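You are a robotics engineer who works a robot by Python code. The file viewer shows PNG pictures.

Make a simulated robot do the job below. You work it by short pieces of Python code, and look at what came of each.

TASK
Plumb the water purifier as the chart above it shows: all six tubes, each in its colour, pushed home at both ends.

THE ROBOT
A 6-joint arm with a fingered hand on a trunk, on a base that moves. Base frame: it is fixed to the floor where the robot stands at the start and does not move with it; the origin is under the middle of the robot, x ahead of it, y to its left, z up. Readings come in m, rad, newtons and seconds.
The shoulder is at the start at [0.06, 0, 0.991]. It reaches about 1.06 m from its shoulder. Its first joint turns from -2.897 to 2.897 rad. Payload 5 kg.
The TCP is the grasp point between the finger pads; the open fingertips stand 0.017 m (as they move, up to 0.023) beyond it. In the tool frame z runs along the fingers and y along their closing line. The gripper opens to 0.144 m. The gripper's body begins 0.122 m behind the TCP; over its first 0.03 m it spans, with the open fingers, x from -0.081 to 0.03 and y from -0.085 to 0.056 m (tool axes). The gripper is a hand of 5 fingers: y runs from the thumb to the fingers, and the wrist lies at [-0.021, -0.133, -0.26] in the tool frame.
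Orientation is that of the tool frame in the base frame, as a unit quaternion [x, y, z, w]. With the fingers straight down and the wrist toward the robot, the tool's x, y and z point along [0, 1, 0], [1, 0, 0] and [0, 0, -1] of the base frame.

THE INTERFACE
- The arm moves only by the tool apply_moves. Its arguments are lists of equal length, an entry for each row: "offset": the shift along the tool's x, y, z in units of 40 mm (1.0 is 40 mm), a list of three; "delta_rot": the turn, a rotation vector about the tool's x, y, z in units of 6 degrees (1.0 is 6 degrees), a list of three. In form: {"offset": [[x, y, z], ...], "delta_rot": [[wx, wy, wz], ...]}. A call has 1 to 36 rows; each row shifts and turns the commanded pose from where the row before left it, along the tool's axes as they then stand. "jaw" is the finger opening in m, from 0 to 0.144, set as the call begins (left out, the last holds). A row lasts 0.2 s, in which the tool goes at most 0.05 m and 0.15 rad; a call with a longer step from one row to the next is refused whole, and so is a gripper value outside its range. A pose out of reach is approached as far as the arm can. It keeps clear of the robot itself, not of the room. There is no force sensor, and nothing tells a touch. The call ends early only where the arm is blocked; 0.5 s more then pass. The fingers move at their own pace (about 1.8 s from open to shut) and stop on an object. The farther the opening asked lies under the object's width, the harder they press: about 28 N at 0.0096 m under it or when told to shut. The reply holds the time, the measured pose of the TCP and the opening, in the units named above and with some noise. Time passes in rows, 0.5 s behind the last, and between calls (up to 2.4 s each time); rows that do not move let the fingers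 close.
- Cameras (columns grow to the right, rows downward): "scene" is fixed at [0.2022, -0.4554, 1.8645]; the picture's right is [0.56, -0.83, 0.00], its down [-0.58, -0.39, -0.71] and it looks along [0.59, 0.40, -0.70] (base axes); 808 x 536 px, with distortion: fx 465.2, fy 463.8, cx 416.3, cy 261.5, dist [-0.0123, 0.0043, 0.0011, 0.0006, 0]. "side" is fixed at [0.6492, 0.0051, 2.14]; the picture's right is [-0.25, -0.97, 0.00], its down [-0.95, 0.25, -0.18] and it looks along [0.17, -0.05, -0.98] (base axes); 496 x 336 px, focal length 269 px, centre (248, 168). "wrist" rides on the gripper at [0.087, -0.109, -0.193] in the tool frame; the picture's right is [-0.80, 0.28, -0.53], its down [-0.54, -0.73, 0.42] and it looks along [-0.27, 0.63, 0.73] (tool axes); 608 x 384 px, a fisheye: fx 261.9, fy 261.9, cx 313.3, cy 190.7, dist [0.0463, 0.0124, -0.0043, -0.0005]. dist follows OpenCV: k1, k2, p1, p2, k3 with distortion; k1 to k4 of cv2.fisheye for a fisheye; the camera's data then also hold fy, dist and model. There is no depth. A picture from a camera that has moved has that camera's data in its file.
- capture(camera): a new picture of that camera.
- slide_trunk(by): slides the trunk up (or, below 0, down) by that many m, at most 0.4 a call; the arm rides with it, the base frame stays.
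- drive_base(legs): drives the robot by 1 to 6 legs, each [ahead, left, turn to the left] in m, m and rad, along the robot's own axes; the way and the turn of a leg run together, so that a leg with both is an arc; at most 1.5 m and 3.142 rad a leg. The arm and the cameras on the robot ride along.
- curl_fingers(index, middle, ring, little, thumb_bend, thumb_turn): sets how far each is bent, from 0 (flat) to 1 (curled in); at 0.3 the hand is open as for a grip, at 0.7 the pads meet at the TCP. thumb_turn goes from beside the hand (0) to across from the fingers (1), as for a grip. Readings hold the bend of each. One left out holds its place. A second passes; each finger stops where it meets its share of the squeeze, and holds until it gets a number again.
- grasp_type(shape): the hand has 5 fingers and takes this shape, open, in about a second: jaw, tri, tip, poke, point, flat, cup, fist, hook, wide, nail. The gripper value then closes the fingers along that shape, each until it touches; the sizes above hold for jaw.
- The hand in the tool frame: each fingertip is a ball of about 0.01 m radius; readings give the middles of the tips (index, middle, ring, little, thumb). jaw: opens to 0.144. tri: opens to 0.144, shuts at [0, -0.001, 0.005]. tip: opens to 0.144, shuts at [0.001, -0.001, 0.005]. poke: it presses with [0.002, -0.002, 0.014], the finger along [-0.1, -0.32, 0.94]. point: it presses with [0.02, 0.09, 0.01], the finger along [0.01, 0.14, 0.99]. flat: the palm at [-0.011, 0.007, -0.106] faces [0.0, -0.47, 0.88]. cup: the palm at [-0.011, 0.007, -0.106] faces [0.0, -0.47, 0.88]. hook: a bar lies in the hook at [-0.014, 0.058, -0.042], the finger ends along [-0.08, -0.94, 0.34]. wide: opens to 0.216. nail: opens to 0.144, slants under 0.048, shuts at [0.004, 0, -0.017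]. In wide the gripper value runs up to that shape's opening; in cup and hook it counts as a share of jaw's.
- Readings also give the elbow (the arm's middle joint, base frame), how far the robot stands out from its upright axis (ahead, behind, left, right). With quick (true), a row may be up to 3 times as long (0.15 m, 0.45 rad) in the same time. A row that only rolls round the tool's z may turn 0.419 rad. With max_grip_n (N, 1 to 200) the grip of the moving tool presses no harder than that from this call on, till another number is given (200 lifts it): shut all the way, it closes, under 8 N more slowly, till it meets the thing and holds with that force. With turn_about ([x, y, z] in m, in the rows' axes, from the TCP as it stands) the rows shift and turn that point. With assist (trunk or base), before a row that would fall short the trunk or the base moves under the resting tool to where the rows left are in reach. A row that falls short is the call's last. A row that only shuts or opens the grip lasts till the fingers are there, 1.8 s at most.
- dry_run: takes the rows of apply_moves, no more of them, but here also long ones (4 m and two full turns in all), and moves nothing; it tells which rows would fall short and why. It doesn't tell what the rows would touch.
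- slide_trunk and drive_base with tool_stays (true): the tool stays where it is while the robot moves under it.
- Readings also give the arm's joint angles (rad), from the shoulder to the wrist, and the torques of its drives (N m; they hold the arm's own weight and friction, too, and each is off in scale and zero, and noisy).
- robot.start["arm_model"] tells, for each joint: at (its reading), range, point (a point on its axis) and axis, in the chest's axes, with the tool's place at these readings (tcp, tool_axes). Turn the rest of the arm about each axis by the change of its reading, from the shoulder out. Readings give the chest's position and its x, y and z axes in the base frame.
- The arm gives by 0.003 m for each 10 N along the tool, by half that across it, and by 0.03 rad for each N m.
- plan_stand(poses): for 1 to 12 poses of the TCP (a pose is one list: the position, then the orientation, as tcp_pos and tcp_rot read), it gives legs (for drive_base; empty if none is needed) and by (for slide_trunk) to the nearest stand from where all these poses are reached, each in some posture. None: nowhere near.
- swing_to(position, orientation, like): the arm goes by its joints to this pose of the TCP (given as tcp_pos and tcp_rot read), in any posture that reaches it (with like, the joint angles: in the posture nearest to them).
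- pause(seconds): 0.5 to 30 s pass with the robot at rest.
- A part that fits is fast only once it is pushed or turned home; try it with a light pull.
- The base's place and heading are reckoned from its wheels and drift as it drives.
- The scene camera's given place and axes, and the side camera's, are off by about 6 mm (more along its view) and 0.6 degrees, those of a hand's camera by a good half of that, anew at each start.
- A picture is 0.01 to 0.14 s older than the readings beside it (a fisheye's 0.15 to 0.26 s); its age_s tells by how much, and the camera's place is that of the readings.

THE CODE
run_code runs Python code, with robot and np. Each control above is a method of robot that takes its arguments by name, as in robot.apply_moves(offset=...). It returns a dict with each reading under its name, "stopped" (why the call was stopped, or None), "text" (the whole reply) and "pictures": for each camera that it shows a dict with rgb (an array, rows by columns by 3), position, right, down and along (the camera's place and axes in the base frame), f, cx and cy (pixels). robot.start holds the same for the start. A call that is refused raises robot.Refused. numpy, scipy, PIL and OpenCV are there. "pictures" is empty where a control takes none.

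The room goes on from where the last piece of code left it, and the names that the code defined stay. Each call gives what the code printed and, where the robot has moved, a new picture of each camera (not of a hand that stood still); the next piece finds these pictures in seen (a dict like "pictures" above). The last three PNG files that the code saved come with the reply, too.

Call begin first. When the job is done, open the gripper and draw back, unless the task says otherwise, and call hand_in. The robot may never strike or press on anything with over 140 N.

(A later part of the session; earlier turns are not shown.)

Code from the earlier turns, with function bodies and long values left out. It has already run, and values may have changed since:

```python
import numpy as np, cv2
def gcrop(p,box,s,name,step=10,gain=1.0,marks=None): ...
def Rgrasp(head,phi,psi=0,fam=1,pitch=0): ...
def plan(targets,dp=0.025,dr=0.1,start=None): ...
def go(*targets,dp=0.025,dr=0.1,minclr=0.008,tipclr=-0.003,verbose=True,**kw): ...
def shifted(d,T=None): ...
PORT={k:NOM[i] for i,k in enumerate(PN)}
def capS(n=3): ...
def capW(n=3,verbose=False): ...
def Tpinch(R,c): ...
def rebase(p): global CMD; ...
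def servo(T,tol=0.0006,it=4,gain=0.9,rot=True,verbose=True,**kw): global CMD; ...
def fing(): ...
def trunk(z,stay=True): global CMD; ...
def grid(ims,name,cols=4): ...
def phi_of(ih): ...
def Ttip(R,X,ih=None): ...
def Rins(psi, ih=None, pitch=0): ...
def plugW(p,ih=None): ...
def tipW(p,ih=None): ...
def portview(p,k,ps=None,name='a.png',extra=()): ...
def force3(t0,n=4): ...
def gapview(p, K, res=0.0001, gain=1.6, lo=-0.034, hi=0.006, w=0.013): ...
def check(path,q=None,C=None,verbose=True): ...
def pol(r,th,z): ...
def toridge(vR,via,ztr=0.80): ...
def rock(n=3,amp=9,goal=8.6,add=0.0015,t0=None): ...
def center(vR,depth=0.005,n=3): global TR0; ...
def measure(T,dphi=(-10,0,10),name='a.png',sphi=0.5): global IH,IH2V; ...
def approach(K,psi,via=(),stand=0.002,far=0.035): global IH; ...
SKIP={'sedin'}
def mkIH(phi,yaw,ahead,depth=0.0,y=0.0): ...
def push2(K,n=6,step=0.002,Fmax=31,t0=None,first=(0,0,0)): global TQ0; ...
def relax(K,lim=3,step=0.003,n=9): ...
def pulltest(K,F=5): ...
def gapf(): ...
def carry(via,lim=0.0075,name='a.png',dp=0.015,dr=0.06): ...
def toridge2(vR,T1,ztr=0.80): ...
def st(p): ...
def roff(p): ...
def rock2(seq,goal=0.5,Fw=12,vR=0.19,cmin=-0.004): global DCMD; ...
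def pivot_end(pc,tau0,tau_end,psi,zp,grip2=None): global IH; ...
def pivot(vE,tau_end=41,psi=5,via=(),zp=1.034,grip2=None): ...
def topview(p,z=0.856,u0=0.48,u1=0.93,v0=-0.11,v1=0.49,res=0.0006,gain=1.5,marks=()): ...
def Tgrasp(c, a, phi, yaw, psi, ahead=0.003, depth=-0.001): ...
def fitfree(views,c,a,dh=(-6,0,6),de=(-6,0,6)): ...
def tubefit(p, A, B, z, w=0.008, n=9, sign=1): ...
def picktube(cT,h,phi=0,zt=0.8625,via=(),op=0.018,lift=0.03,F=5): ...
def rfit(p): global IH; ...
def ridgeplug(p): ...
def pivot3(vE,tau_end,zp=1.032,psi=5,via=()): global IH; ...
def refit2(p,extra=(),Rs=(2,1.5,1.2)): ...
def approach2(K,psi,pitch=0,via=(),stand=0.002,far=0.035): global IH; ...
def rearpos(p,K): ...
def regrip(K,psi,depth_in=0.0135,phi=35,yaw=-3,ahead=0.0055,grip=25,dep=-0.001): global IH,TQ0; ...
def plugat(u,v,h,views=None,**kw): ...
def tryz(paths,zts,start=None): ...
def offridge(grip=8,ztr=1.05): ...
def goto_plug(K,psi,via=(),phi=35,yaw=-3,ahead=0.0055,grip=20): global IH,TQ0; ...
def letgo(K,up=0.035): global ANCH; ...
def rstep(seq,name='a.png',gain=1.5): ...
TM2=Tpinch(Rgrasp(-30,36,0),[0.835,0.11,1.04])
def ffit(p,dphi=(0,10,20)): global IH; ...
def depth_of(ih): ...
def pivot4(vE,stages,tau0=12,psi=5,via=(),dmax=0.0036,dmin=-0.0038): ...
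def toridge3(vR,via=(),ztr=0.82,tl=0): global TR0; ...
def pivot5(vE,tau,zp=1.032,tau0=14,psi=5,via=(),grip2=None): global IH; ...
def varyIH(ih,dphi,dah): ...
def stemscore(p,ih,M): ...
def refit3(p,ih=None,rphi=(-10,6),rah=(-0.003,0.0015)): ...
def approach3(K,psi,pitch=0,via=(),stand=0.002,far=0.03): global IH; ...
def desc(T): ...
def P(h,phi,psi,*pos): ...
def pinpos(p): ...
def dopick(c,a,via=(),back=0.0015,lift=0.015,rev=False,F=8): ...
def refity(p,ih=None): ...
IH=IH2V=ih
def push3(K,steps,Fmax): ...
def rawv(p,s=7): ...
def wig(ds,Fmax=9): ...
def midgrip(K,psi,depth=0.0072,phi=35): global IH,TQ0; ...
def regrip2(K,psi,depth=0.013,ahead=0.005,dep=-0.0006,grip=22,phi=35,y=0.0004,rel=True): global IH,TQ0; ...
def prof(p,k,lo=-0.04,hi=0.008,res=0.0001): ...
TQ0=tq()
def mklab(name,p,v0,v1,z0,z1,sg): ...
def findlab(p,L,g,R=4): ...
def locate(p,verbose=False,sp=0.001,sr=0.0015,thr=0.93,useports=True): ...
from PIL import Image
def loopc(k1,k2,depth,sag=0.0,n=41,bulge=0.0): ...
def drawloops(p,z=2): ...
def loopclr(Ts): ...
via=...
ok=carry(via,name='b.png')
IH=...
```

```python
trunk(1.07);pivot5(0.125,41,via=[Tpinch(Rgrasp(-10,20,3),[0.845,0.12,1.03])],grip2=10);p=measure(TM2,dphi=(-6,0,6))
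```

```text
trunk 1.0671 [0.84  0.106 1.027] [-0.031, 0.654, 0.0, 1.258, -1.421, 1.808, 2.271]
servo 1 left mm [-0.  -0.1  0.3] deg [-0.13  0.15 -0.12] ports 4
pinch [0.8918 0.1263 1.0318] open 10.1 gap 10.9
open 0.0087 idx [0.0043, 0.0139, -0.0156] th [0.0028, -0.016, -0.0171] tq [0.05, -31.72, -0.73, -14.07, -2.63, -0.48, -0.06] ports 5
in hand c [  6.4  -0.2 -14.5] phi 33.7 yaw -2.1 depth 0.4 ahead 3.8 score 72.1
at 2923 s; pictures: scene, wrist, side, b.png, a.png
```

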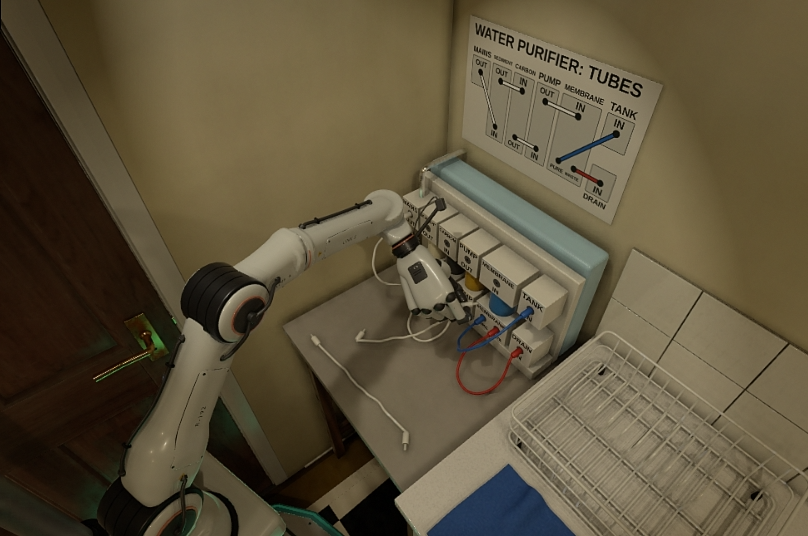

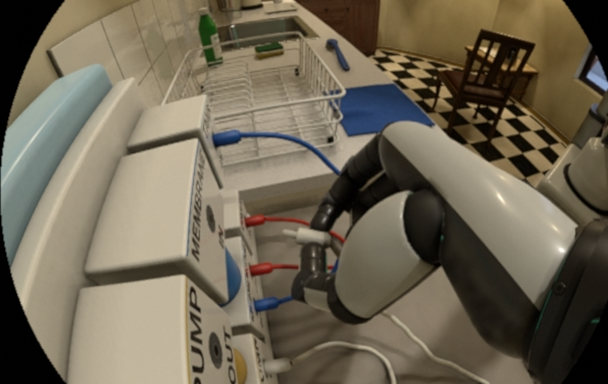

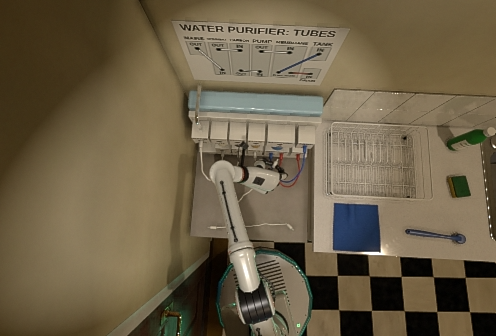

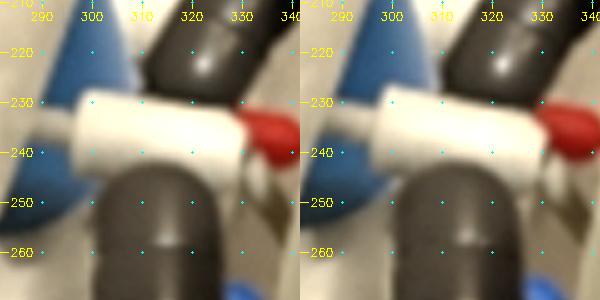

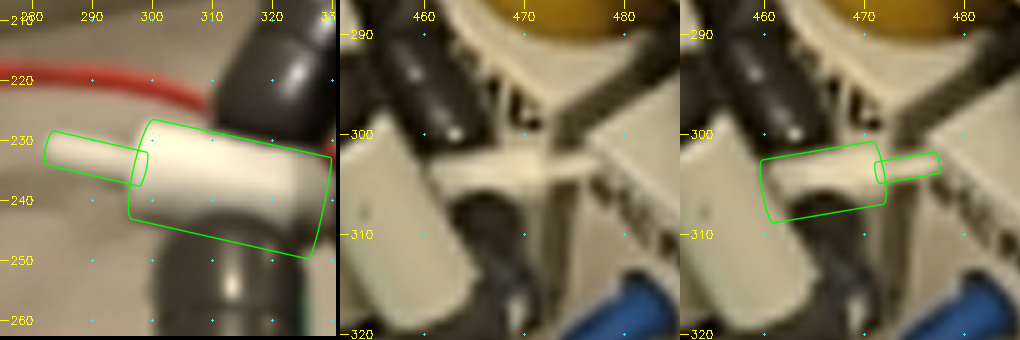

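```python
K='sedout'
for psi in (18,22,25,28,32):
    R=Rins(psi,pitch=2);Ts=[P(-10,34,12,0.835,0.22,1.08),Ttip(R,PORT[K]-[0.03,0,0]),Ttip(R,PORT[K]+[0.013,0,0])]
    print(psi,loopclr(plan(Ts)));tryz(Ts,(1.07,))
```

```text
18 {'blue': (0.062, 'iPIP'), 'red': (0.124, 'itip'), 'cp': (0.119, 'tIP'), 'ms': (0.019, 'tIP')}
1.07 slide err 0.0000 {'err': 0.0, 'margin': 0.72, 'maxdq': 0.08, 'minq6': 1.41, 'q': array([-0.2 ,  0.71,  1.01, -1.05,  1.47,  2.12]), 'tips': (0.008, 'itip', 'pur', 20), 'body': (0.0037, 'wrist', 'wallL', 17)}
22 {'blue': (0.062, 'iPIP'), 'red': (0.124, 'itip'), 'cp': (0.119, 'tIP'), 'ms': (0.023, 'tIP')}
1.07 slide err 0.0000 {'err': 0.0, 'margin': 0.72, 'maxdq': 0.07, 'minq6': 1.35, 'q': array([-0.17,  0.68,  1.04, -0.96,  1.4 ,  2.14]), 'tips': (0.008, 'itip', 'pur', 20), 'body': (0.0107, 'iDIP', 'pur', 20)}
25 {'blue': (0.062, 'iPIP'), 'red': (0.124, 'itip'), 'cp': (0.119, 'tIP'), 'ms': (0.025, 'tIP')}
1.07 slide err 0.0000 {'err': 0.0, 'margin': 0.72, 'maxdq': 0.07, 'minq6': 1.3, 'q': array([-0.16,  0.66,  1.07, -0.9 ,  1.36,  2.15]), 'tips': (0.008, 'itip', 'pur', 20), 'body': (0.0107, 'iDIP', 'pur', 20)}
28 {'blue': (0.062, 'iPIP'), 'red': (0.124, 'itip'), 'cp': (0.119, 'tIP'), 'ms': (0.028, 'tIP')}
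1.07 slide err 0.0000 {'err': 0.0, 'margin': 0.72, 'maxdq': 0.07, 'minq6': 1.25, 'q': array([-0.14,  0.64,  1.1 , -0.84,  1.31,  2.16]), 'tips': (0.0079, 'itip', 'pur', 20), 'body': (0.0106, 'iDIP', 'pur', 20)}
32 {'blue': (0.062, 'iPIP'), 'red': (0.124, 'itip'), 'cp': (0.119, 'tIP'), 'ms': (0.032, 'tIP')}
1.07 slide err 0.0000 {'err': 0.0, 'margin': 0.72, 'maxdq': 0.07, 'minq6': 1.18, 'q': array([-0.12,  0.61,  1.13, -0.75,  1.25,  2.16]), 'tips': (0.0079, 'itip', 'pur', 20), 'body': (0.0105, 'iDIP', 'pur', 20)}
at 2923 s; pictures: none, as the robot has not moved
```

```python
psi=25;p=approach3(K,psi,pitch=2,via=[P(-10,34,12,0.835,0.22,1.08)]);print(p['nports'],IH,phi_of(IH));ih2=refity(p)
```

```text
{'err': np.float64(0.0), 'margin': np.float64(0.73), 'maxdq': np.float64(0.1), 'minq6': np.float64(1.3), 'q': array([-0.16,  0.65,  1.08, -0.9 ,  1.36,  2.16]), 'tips': (0.011, 'itip', 'pur', 12), 'body': (0.0137, 'iDIP', 'pur', 12)}
stem fit dphi 0.0 dahead 0.3 score 123
servo 2 left mm [ 0.2 -0.2  0.3] deg [-0.05 -0.12  0.34] ports 8
stem fit dphi -5.0 dahead -0.0 score 114
servo 3 left mm [-0.4 -0.7  0.3] deg [-0.07 -0.22  0.32] ports 6
locate [('sedout', 0.93), ('carbin', 0.93), ('pumpout', 0.95), ('CARB', 0.9), ('cIN', 0.92), ('PUMP', 0.9)] corr mm [ 0.1 -0.5  0.1] deg [0.02 0.01 0.02] res [0.5 0.6 0.4 0.1 0.3 0.3]
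tip-port [-1.6  0.5 -0.4] pitch 6.3 open 0.0089 idx [0.0043, 0.0139, -0.0156] th [0.0031, -0.0158, -0.0186] tq [0.16, -32.68, -0.74, -15.6, -1.89, -1.21, -0.15]
6 (array([ 0.00656818, -0.00024516, -0.01481873]), array([ 0.87667127, -0.03638074,  0.47971234])) 28.687369207386045
score 127 dy -1.5 dyaw 2 dah -0.0
at 2937 s; pictures: scene, wrist, side, a.png, b.png
```

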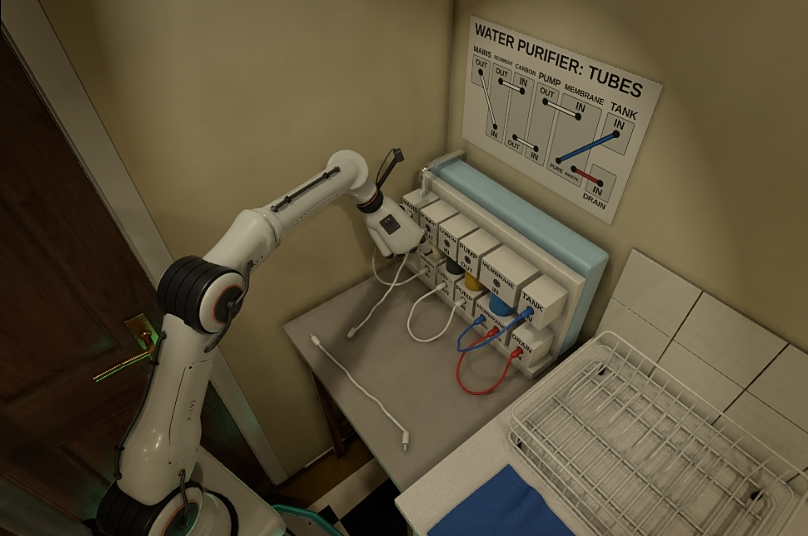

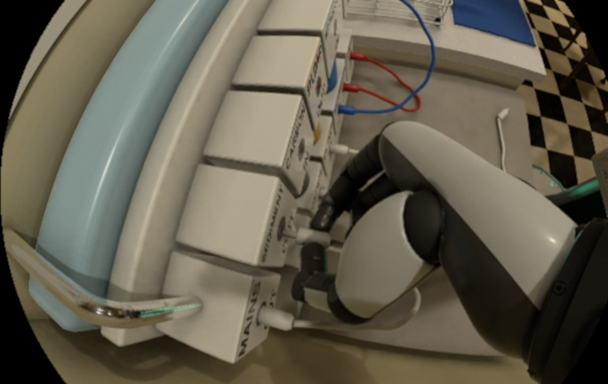

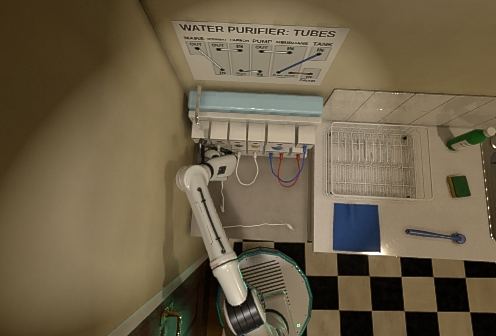

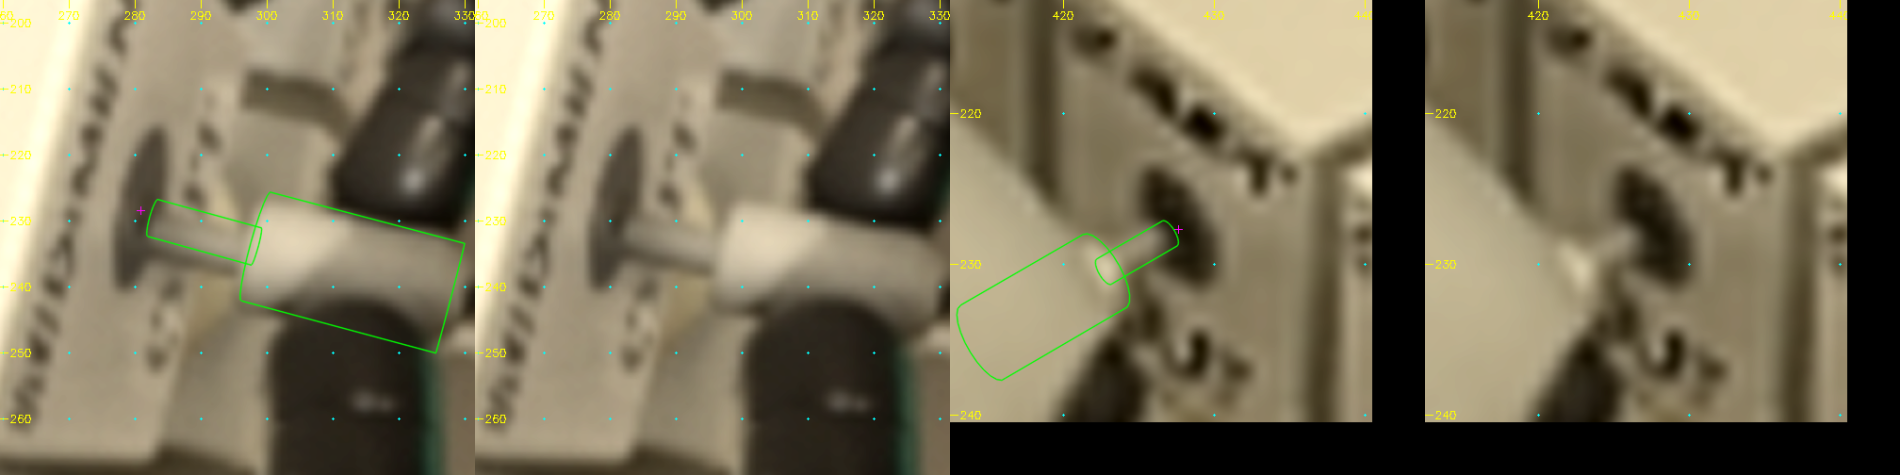

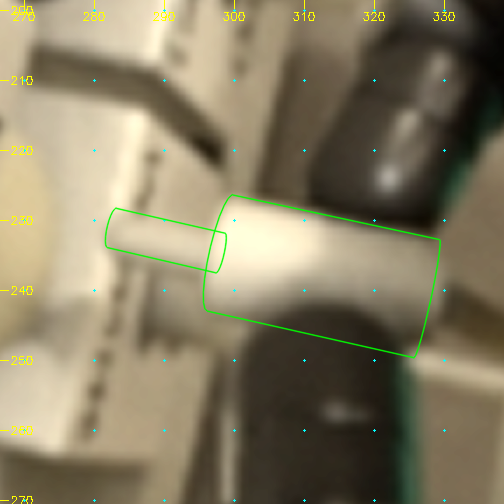

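```python
IH=(IH2V[0]+0.0003*IH2V[1],IH2V[1]);ih2=refity(p);print('tip-port',np.round((tipW(p)-PORT[K])*1000,1),'pitch %.1f'%np.degrees(np.arcsin(plugW(p)[1][2])),plugW(p)[1]);ps=capS(10);portview(p,K,ps)
```

```text
score 130 dy 0.6 dyaw 1 dah -0.6
tip-port [-1.1  1.7 -2.8] pitch 1.8 [ 0.99950283 -0.00561965  0.03102451]
at 2937 s; pictures: a.png
```

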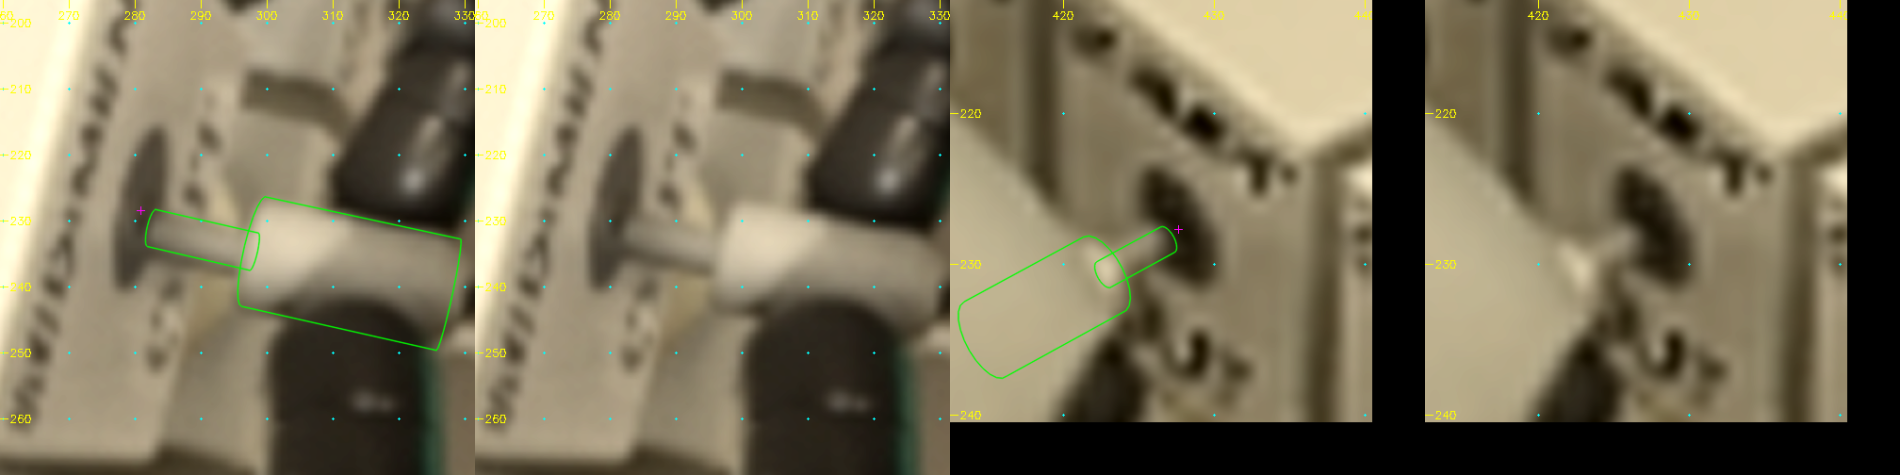

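```python
rebase(p);T=Ttip(Rins(psi,pitch=2),PORT[K]-[0.0015,0,0]);go(T,dp=0.002,verbose=False,minclr=0.002);p=servo(T,minclr=0.002,it=3,tol=0.0004);p=capW(4,True)
print('tip-port',np.round((tipW(p)-PORT[K])*1000,1),'pitch %.1f'%np.degrees(np.arcsin(plugW(p)[1][2])),fing());ih2=refity(p);portview(p,K,capS(10))
```

```text
servo 3 left mm [ 0.5 -0.2 -0.1] deg [-0.03 -0.13  0.35] ports 6
locate [('sedout', 0.94), ('pumpout', 0.95), ('SED', 0.89), ('CARB', 0.9), ('cIN', 0.93), ('PUMP', 0.9)] corr mm [-0.1 -0.2  0.4] deg [ 0.   -0.    0.01] res [0.3 0.1 0.1 0.1 0.1 0.3]
tip-port [-2.   0.   0.1] pitch 1.9 open 0.0089 idx [0.0043, 0.0139, -0.0156] th [0.0031, -0.0158, -0.0186] tq [0.05, -32.66, -0.59, -15.75, -1.77, -1.23, -0.11]
score 130 dy -0.0 dyaw 1 dah -0.0
at 2941 s; pictures: scene, wrist, side, a.png
```

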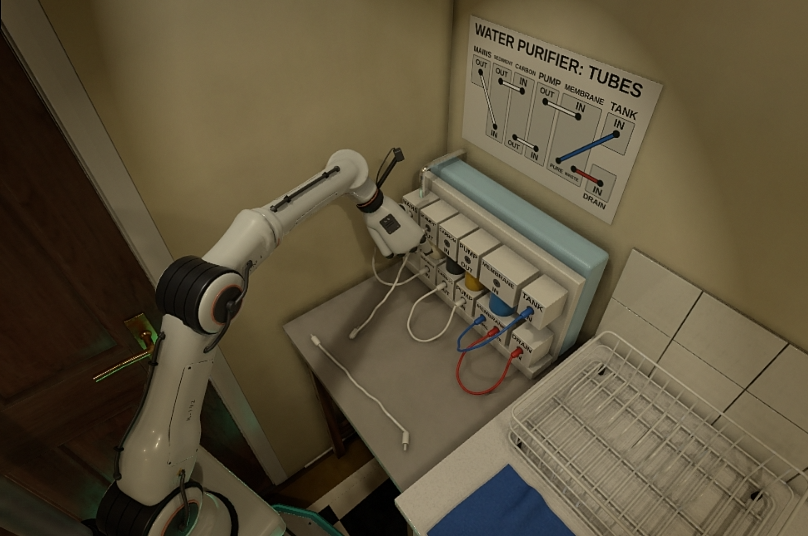

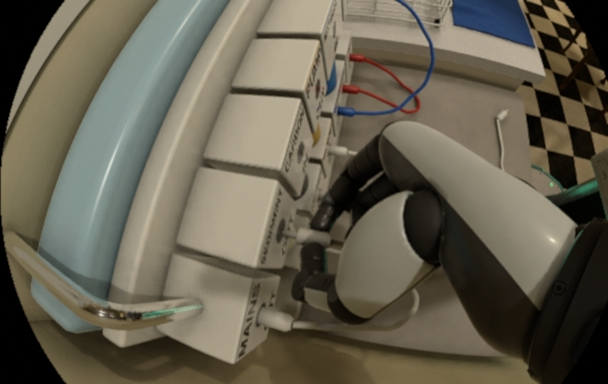

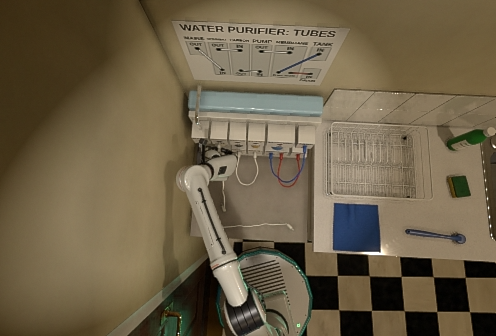

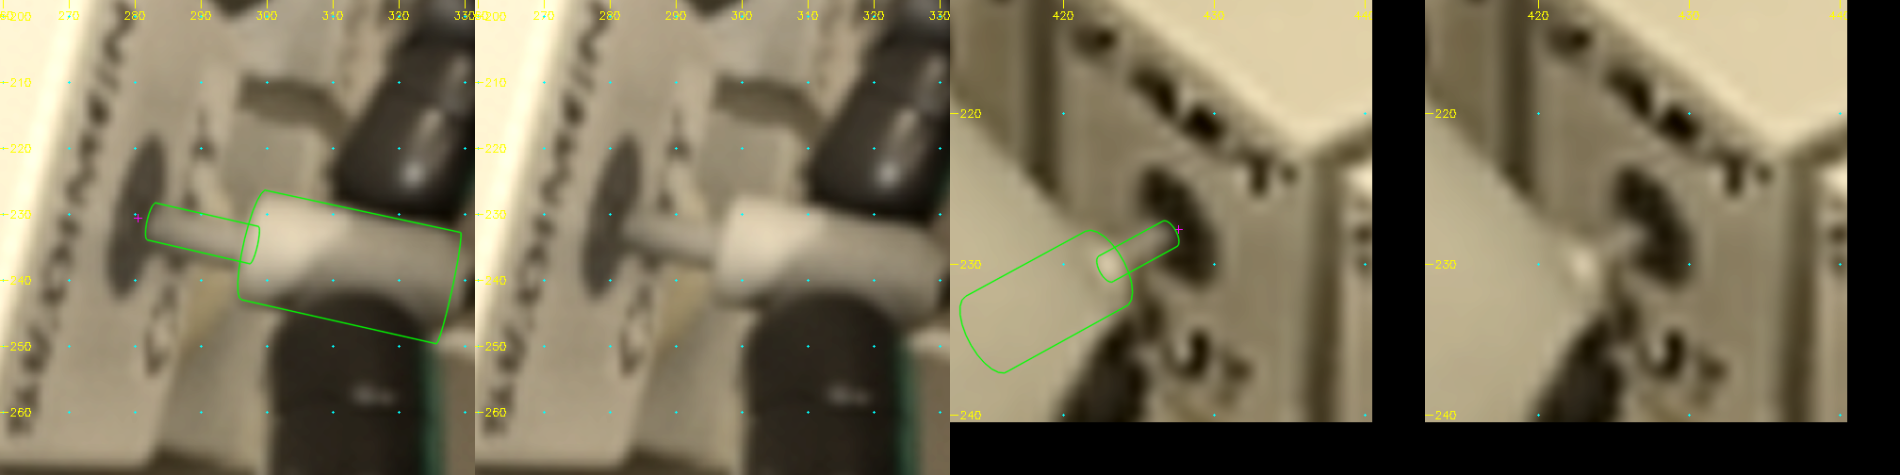

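```python
rebase(p);SKIP.add(K);p=push2(K,n=8,step=0.0014,Fmax=3.5,first=(0,-0.0002,0.0005))
```

```text
0 [ 0.6 -0.6 -1. ] F -0.2 open 0.0089 x 0.0043 0.0031
1 [ 1.2 -0.5  0.9] F 0.0 open 0.0089 x 0.0043 0.0031
2 [ 3.  -0.7  0. ] F 1.7 open 0.009 x 0.0043 0.0031
3 [ 3.4 -1.   0.3] F 2.2 open 0.009 x 0.0043 0.0031
4 [ 4.2 -0.3  1.1] F 3.8 open 0.0092 x 0.0043 0.0031
at 2947 s; pictures: scene, wrist, side, a.png
```

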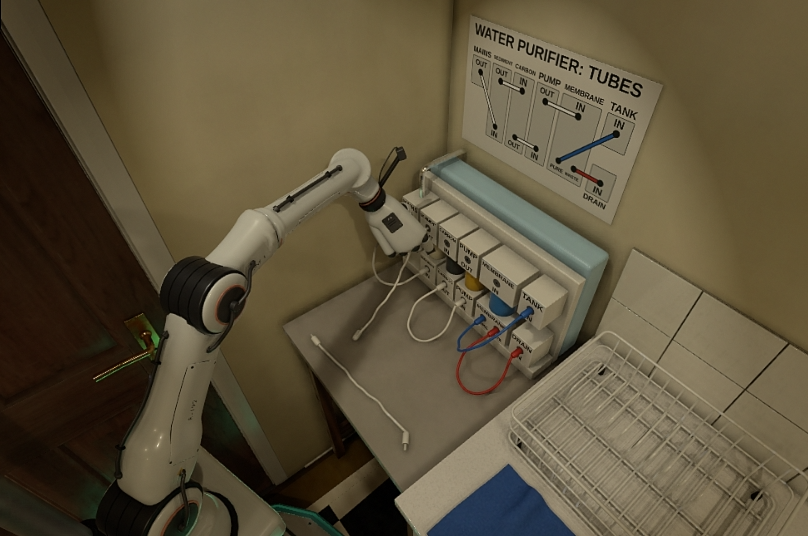

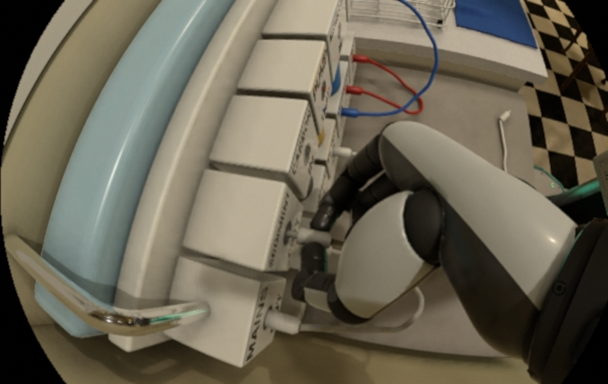

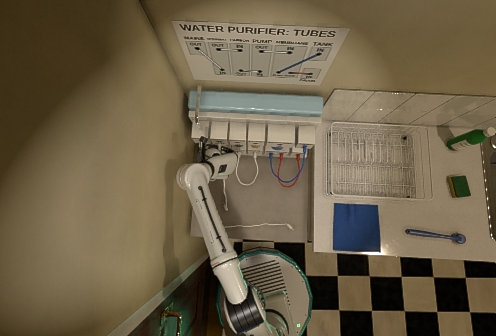

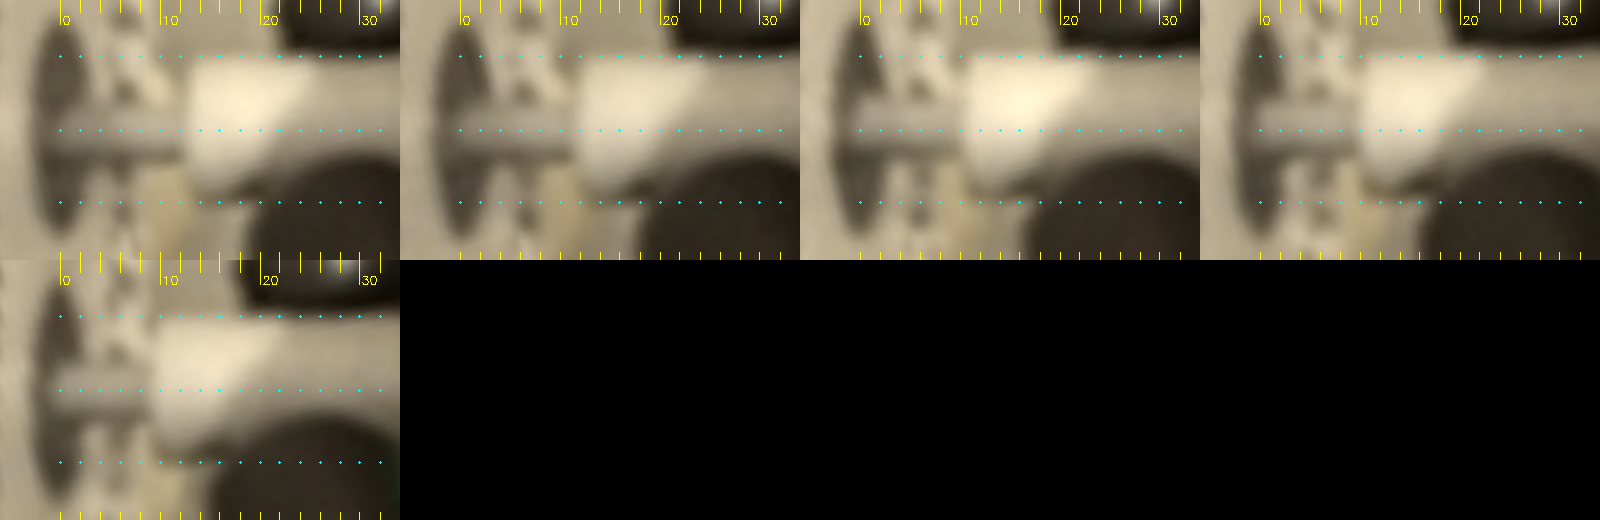

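```python
print(force3(TQ0,2)[0]);p=push2(K,n=4,step=0.0014,Fmax=6,t0=1);print(force3(TQ0,2)[0])
```

```text
[-3.7 -0.2 -0.1]
0 [ 5.9 -1.   1.1] F 3.6 open 0.0093 x 0.0044 0.0031
1 [ 6.8 -0.3  0.6] F 3.6 open 0.0093 x 0.0044 0.0031
2 [ 7.9 -0.6  1. ] F 5.3 open 0.0096 x 0.0044 0.0031
3 [ 8.4 -0.6  1.6] F 6.7 open 0.0097 x 0.0044 0.0031
[-6.5 -0.3 -0.2]
at 2954 s; pictures: scene, wrist, side, a.png
```

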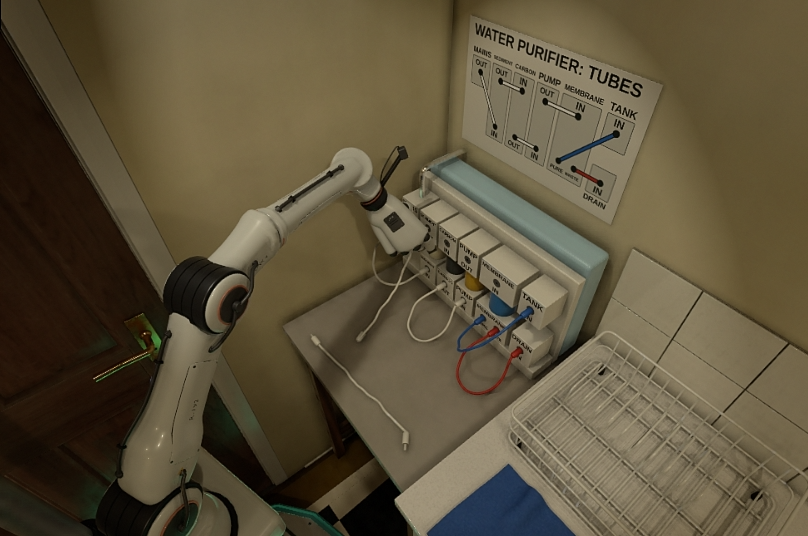

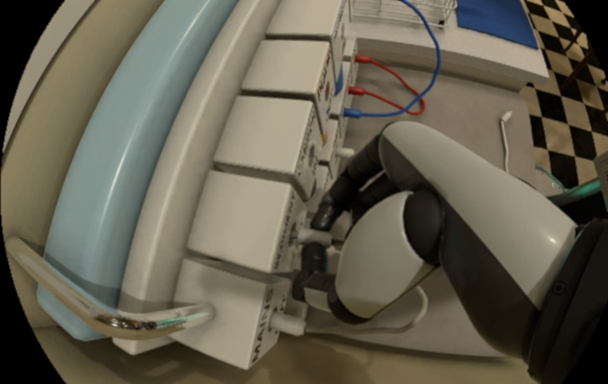

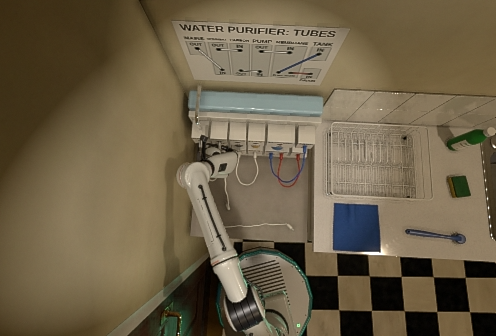

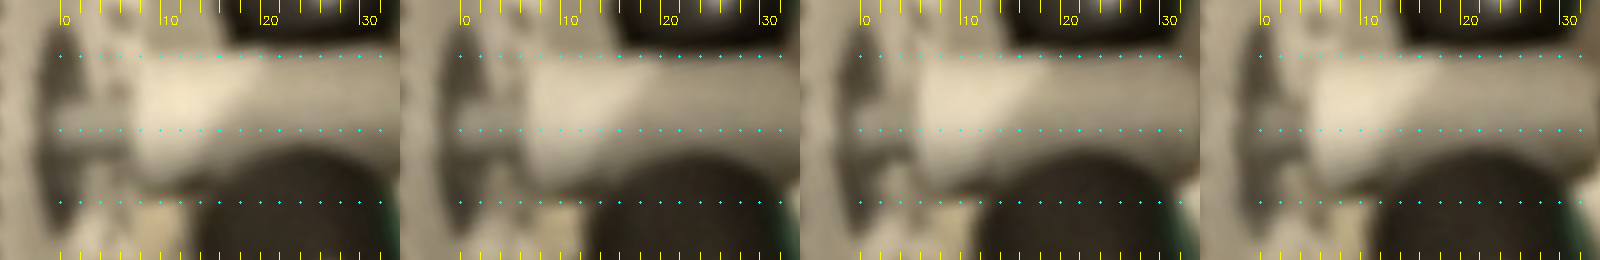

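```python
p=regrip2(K,psi,depth=0.009,grip=23)
```

```text
0.9 
servo 3 left mm [ 1.6 -0.2  0.7] deg [-0.06  0.08  0.22] ports 1
[-24.6   0.8  -1.1]
open 0.0082 idx [0.0047, 0.0119, -0.0161] th [0.0031, -0.0154, -0.0187] tq [-0.04, -33.6, -0.78, -15.67, -1.77, -1.24, -0.08] [ 0.1 -0.3 -0.6] [-24.4   0.6  -1.3]
at 2967 s; pictures: scene, wrist, side, b.png
```

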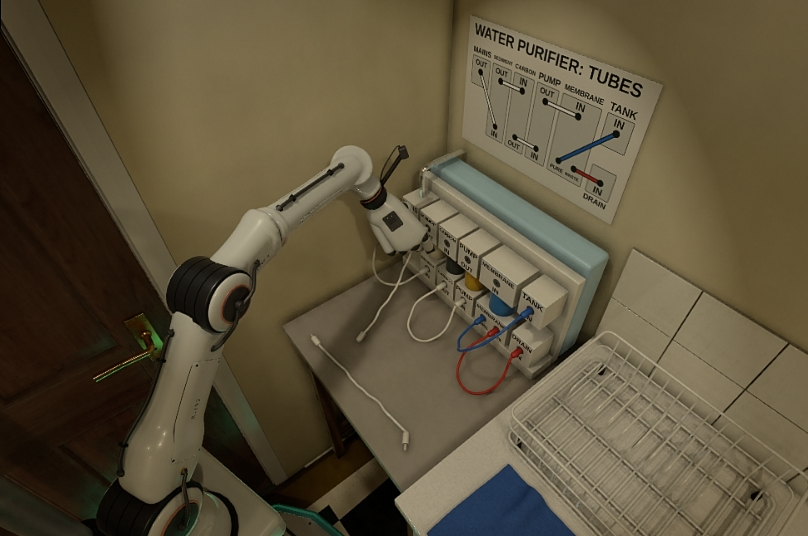

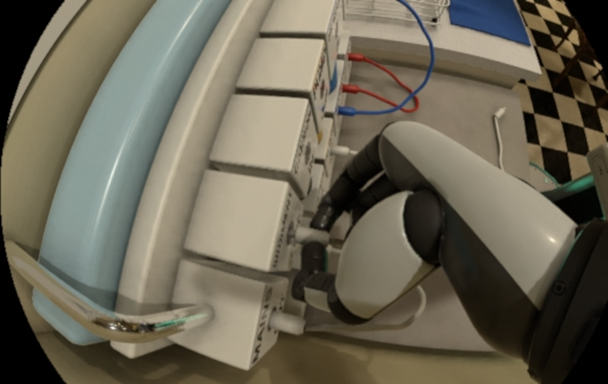

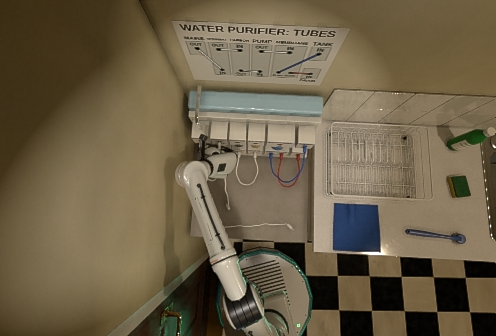

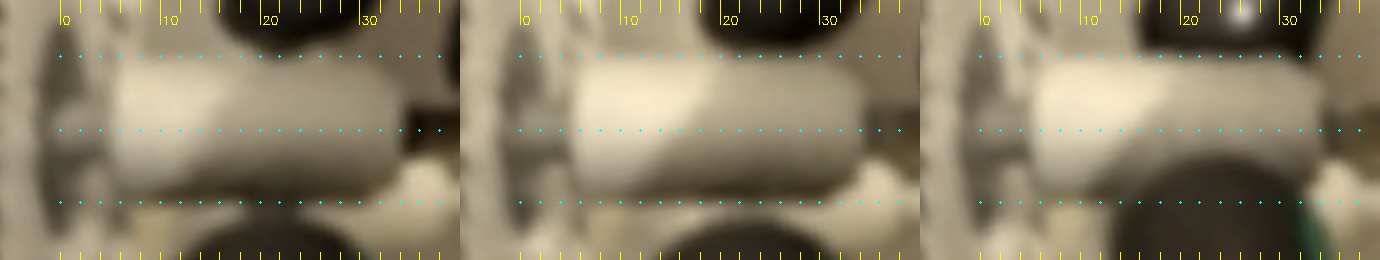

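```python
p=push2(K,n=10,step=0.0018,Fmax=17.5,t0=1)
```

```text
0 [ 8.3 -0.5 -1.1] F 5.1 open 0.0083 x 0.0047 0.0031
1 [ 8.7 -0.1 -0.7] F 8.7 open 0.0087 x 0.0047 0.0019
2 [ 9.5  0.1 -0.4] F 11.4 open 0.0086 x 0.0047 0.0032
3 [10.6 -0.7 -0.3] F 13.5 open 0.0086 x 0.0047 0.0014
4 [14.4  0.1 -0.5] F 11.6 open 0.0084 x 0.0047 0.0014
5 [15.   0.3 -0.8] F 12.7 open 0.0084 x 0.0047 0.0014
6 [16.1  0.4 -0.2] F 17.4 open 0.0092 x 0.0056 0.0031
7 [16.7 -0.3 -0.3] F 16.1 open 0.0097 x 0.0056 0.0021
8 [18.4 -0.9  0.8] F 19.0 open 0.0098 x 0.0056 0.0015
at 2977 s; pictures: scene, wrist, side, a.png
```

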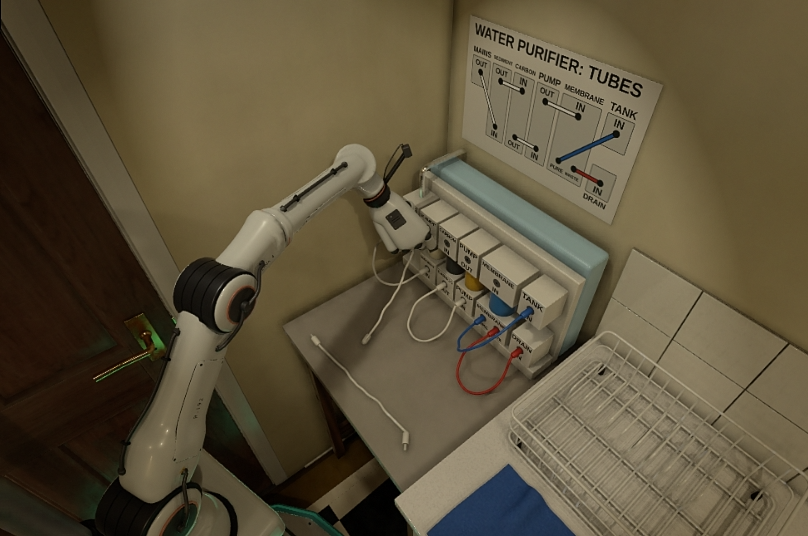

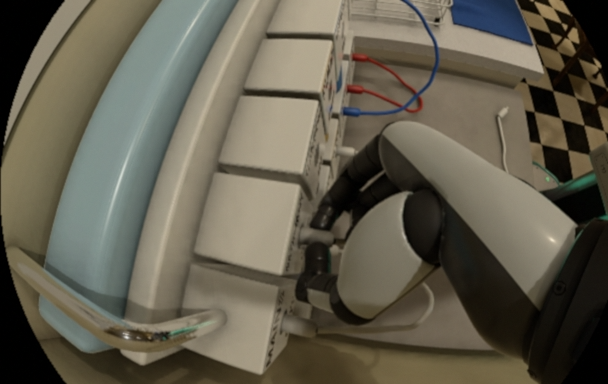

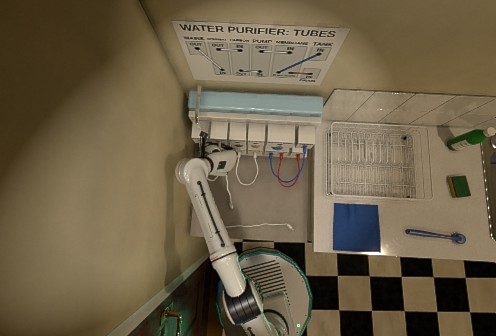

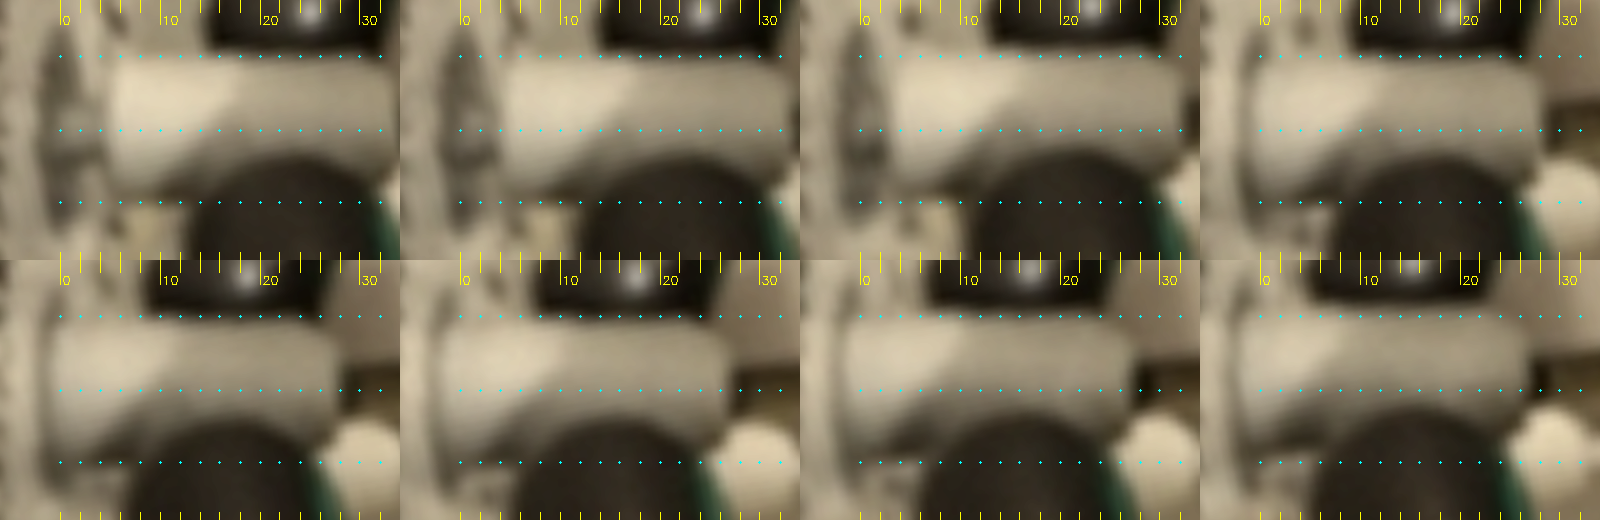

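```python
p,ims=letgo(K);print('rear',prof(p,K));go(shifted([-0.03,-0.01,0.04]),P(25,25,10,0.78,0.22,1.20),verbose=False);p=capW(4);print(p['nports'],{k:round(prof(p,k),1) for k in ('mains','sedout')});grid(ims+[gapview(p,K),gapview(p,'mains')],'b.png',4)
ps=capS(6);Image.fromarray(topview(ps)).save('a.png')
```

```text
13.4 5.5 
rear 26.199999999999793
12 {'mains': np.float64(27.7), 'sedout': np.float64(27.1)}
at 2986 s; pictures: scene, wrist, side, b.png, a.png
```

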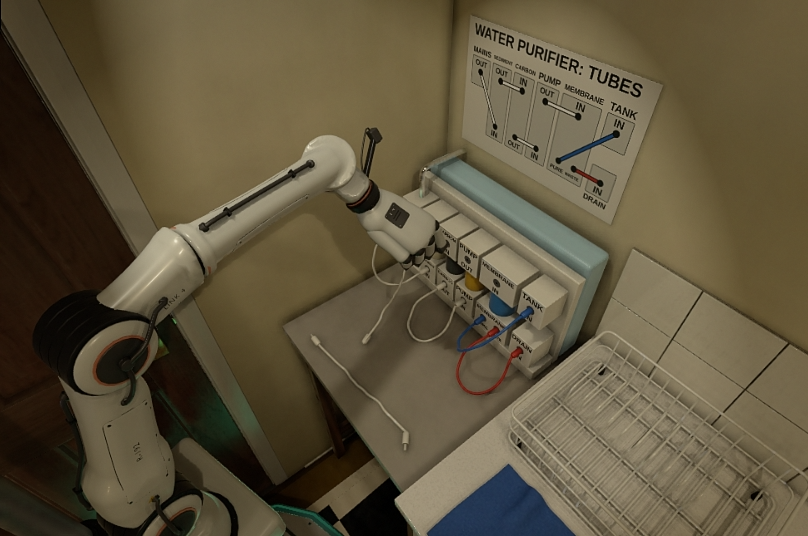

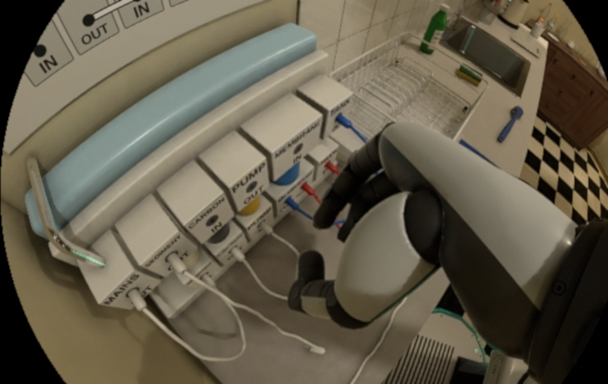

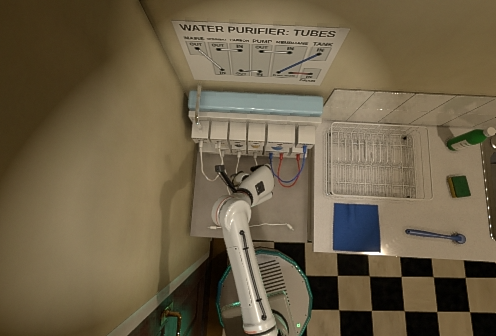

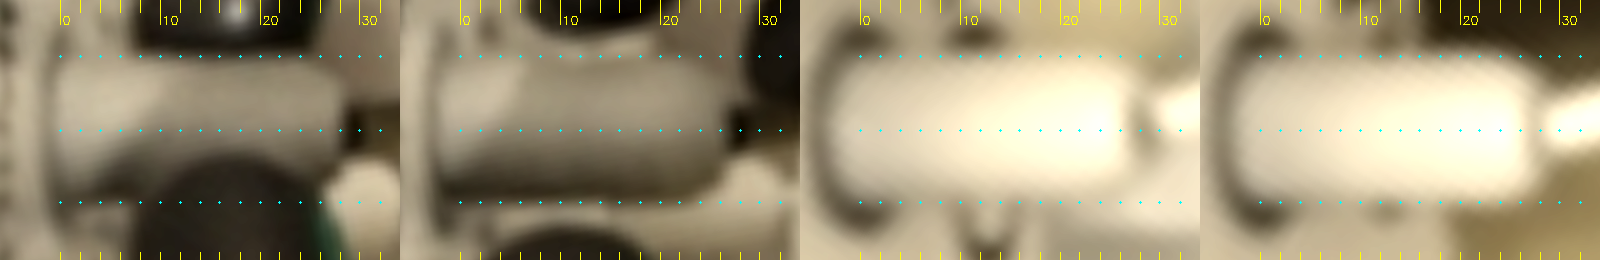

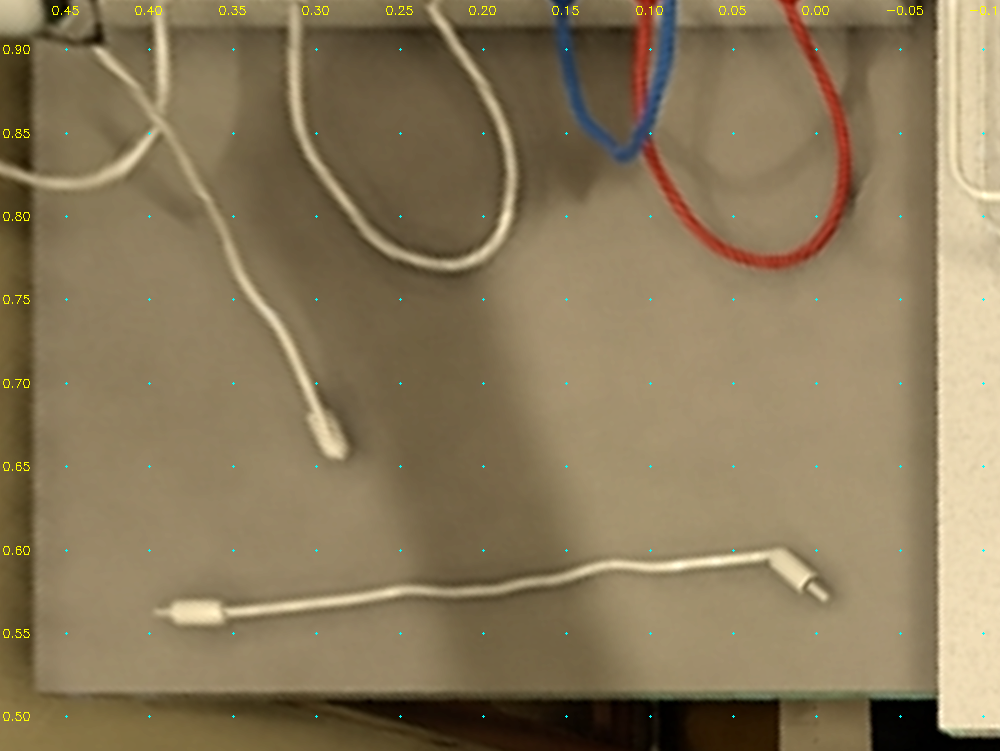

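```python
ANCH=PORT['sedout']-[0.027,0,0]
grid([gcrop(p,(290,325,345,375),8,None,gain=1.3),gcrop(ps,(350,320,385,355),11,None,gain=1.6)],'a.png')
```

```text
at 2986 s; pictures: a.png
```

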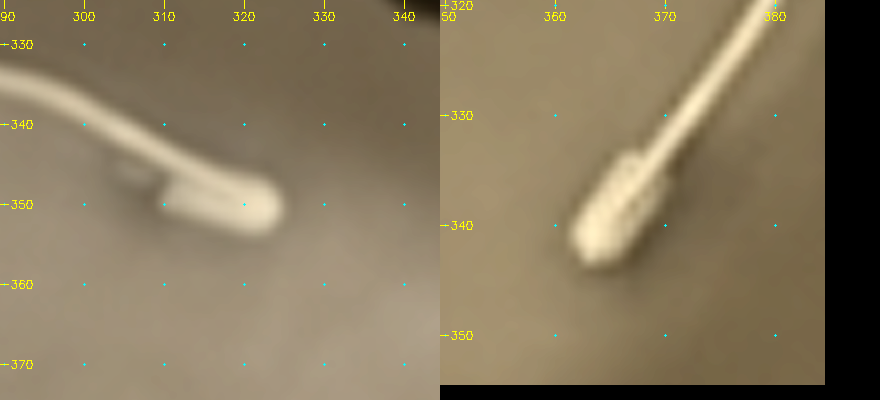

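```python
c,a=plugat(0.670,0.293,22,views=[ps,p])
for h in (170,180,190,200,210):
    for v in (0.29,0.34):
        print(h,v,end=' | ');Ts=[P(90,5,0,0.68,v,1.08),P(h,0,0,0.66,v,0.98),P(h,0,0,0.66,v,0.862)];tryz(Ts,(1.07,))
```

```text
fit c [668.1 290.7 857.9] head 25.1 elev 0.0 score 76.2
170 0.29 | 1.07 slide err 0.0000 {'err': 0.0, 'margin': 0.57, 'maxdq': 0.14, 'minq6': 0.59, 'q': array([ 0.19,  0.48,  1.87,  0.66,  0.95, -2.19]), 'tips': (0.0017, 'itip', 'table', 52), 'body': (0.0087, 'iDIP', 'table', 52)}
170 0.34 | 1.07 slide err 0.0000 {'err': 0.0, 'margin': 0.62, 'maxdq': 0.14, 'minq6': 0.58, 'q': array([ 0.09,  0.5 ,  1.84,  0.69,  0.89, -2.1 ]), 'tips': (0.0017, 'itip', 'table', 52), 'body': (0.0087, 'iDIP', 'table', 52)}
180 0.29 | 1.07 slide err 0.0000 {'err': 0.0, 'margin': 0.58, 'maxdq': 0.14, 'minq6': 0.6, 'q': array([ 0.19,  0.53,  1.79,  0.54,  1.09, -2.3 ]), 'tips': (0.0017, 'itip', 'table', 55), 'body': (0.0087, 'iDIP', 'table', 55)}
180 0.34 | 1.07 slide err 0.0000 {'err': 0.0, 'margin': 0.62, 'maxdq': 0.14, 'minq6': 0.59, 'q': array([ 0.1 ,  0.55,  1.76,  0.58,  1.04, -2.22]), 'tips': (0.0017, 'itip', 'table', 55), 'body': (0.0087, 'iDIP', 'table', 55)}
190 0.29 | 1.07 slide err 0.0000 {'err': 0.0, 'margin': 0.58, 'maxdq': 0.14, 'minq6': 0.6, 'q': array([ 0.18,  0.58,  1.7 ,  0.43,  1.23, -2.42]), 'tips': (0.0017, 'itip', 'table', 58), 'body': (0.0087, 'iDIP', 'table', 58)}
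190 0.34 | 1.07 slide err 0.0000 {'err': 0.0, 'margin': 0.63, 'maxdq': 0.14, 'minq6': 0.59, 'q': array([ 0.1 ,  0.6 ,  1.67,  0.46,  1.19, -2.34]), 'tips': (0.0017, 'itip', 'table', 58), 'body': (0.0087, 'iDIP', 'table', 58)}
200 0.29 | 1.07 slide err 0.0000 {'err': 0.0, 'margin': 0.46, 'maxdq': 0.14, 'minq6': 0.61, 'q': array([ 0.17,  0.63,  1.61,  0.31,  1.37, -2.55]), 'tips': (0.0017, 'itip', 'table', 61), 'body': (0.0087, 'iDIP', 'table', 61)}
200 0.34 | 1.07 slide err 0.0000 {'err': 0.0, 'margin': 0.54, 'maxdq': 0.14, 'minq6': 0.6, 'q': array([ 0.09,  0.66,  1.58,  0.35,  1.33, -2.47]), 'tips': (0.0017, 'itip', 'table', 61), 'body': (0.0087, 'iDIP', 'table', 61)}
210 0.29 | 1.07 slide err 0.0000 {'err': 0.0, 'margin': 0.33, 'maxdq': 0.14, 'minq6': 0.61, 'q': array([ 0.15,  0.69,  1.53,  0.19,  1.5 , -2.67]), 'tips': (0.0017, 'itip', 'table', 63), 'body': (0.0087, 'iDIP', 'table', 63)}
210 0.34 | 1.07 slide err 0.0000 {'err': 0.0, 'margin': 0.41, 'maxdq': 0.14, 'minq6': 0.6, 'q': array([ 0.07,  0.71,  1.48,  0.23,  1.47, -2.6 ]), 'tips': (0.0017, 'itip', 'table', 63), 'body': (0.0087, 'iDIP', 'table', 63)}
at 2986 s; pictures: none, as the robot has not moved
```

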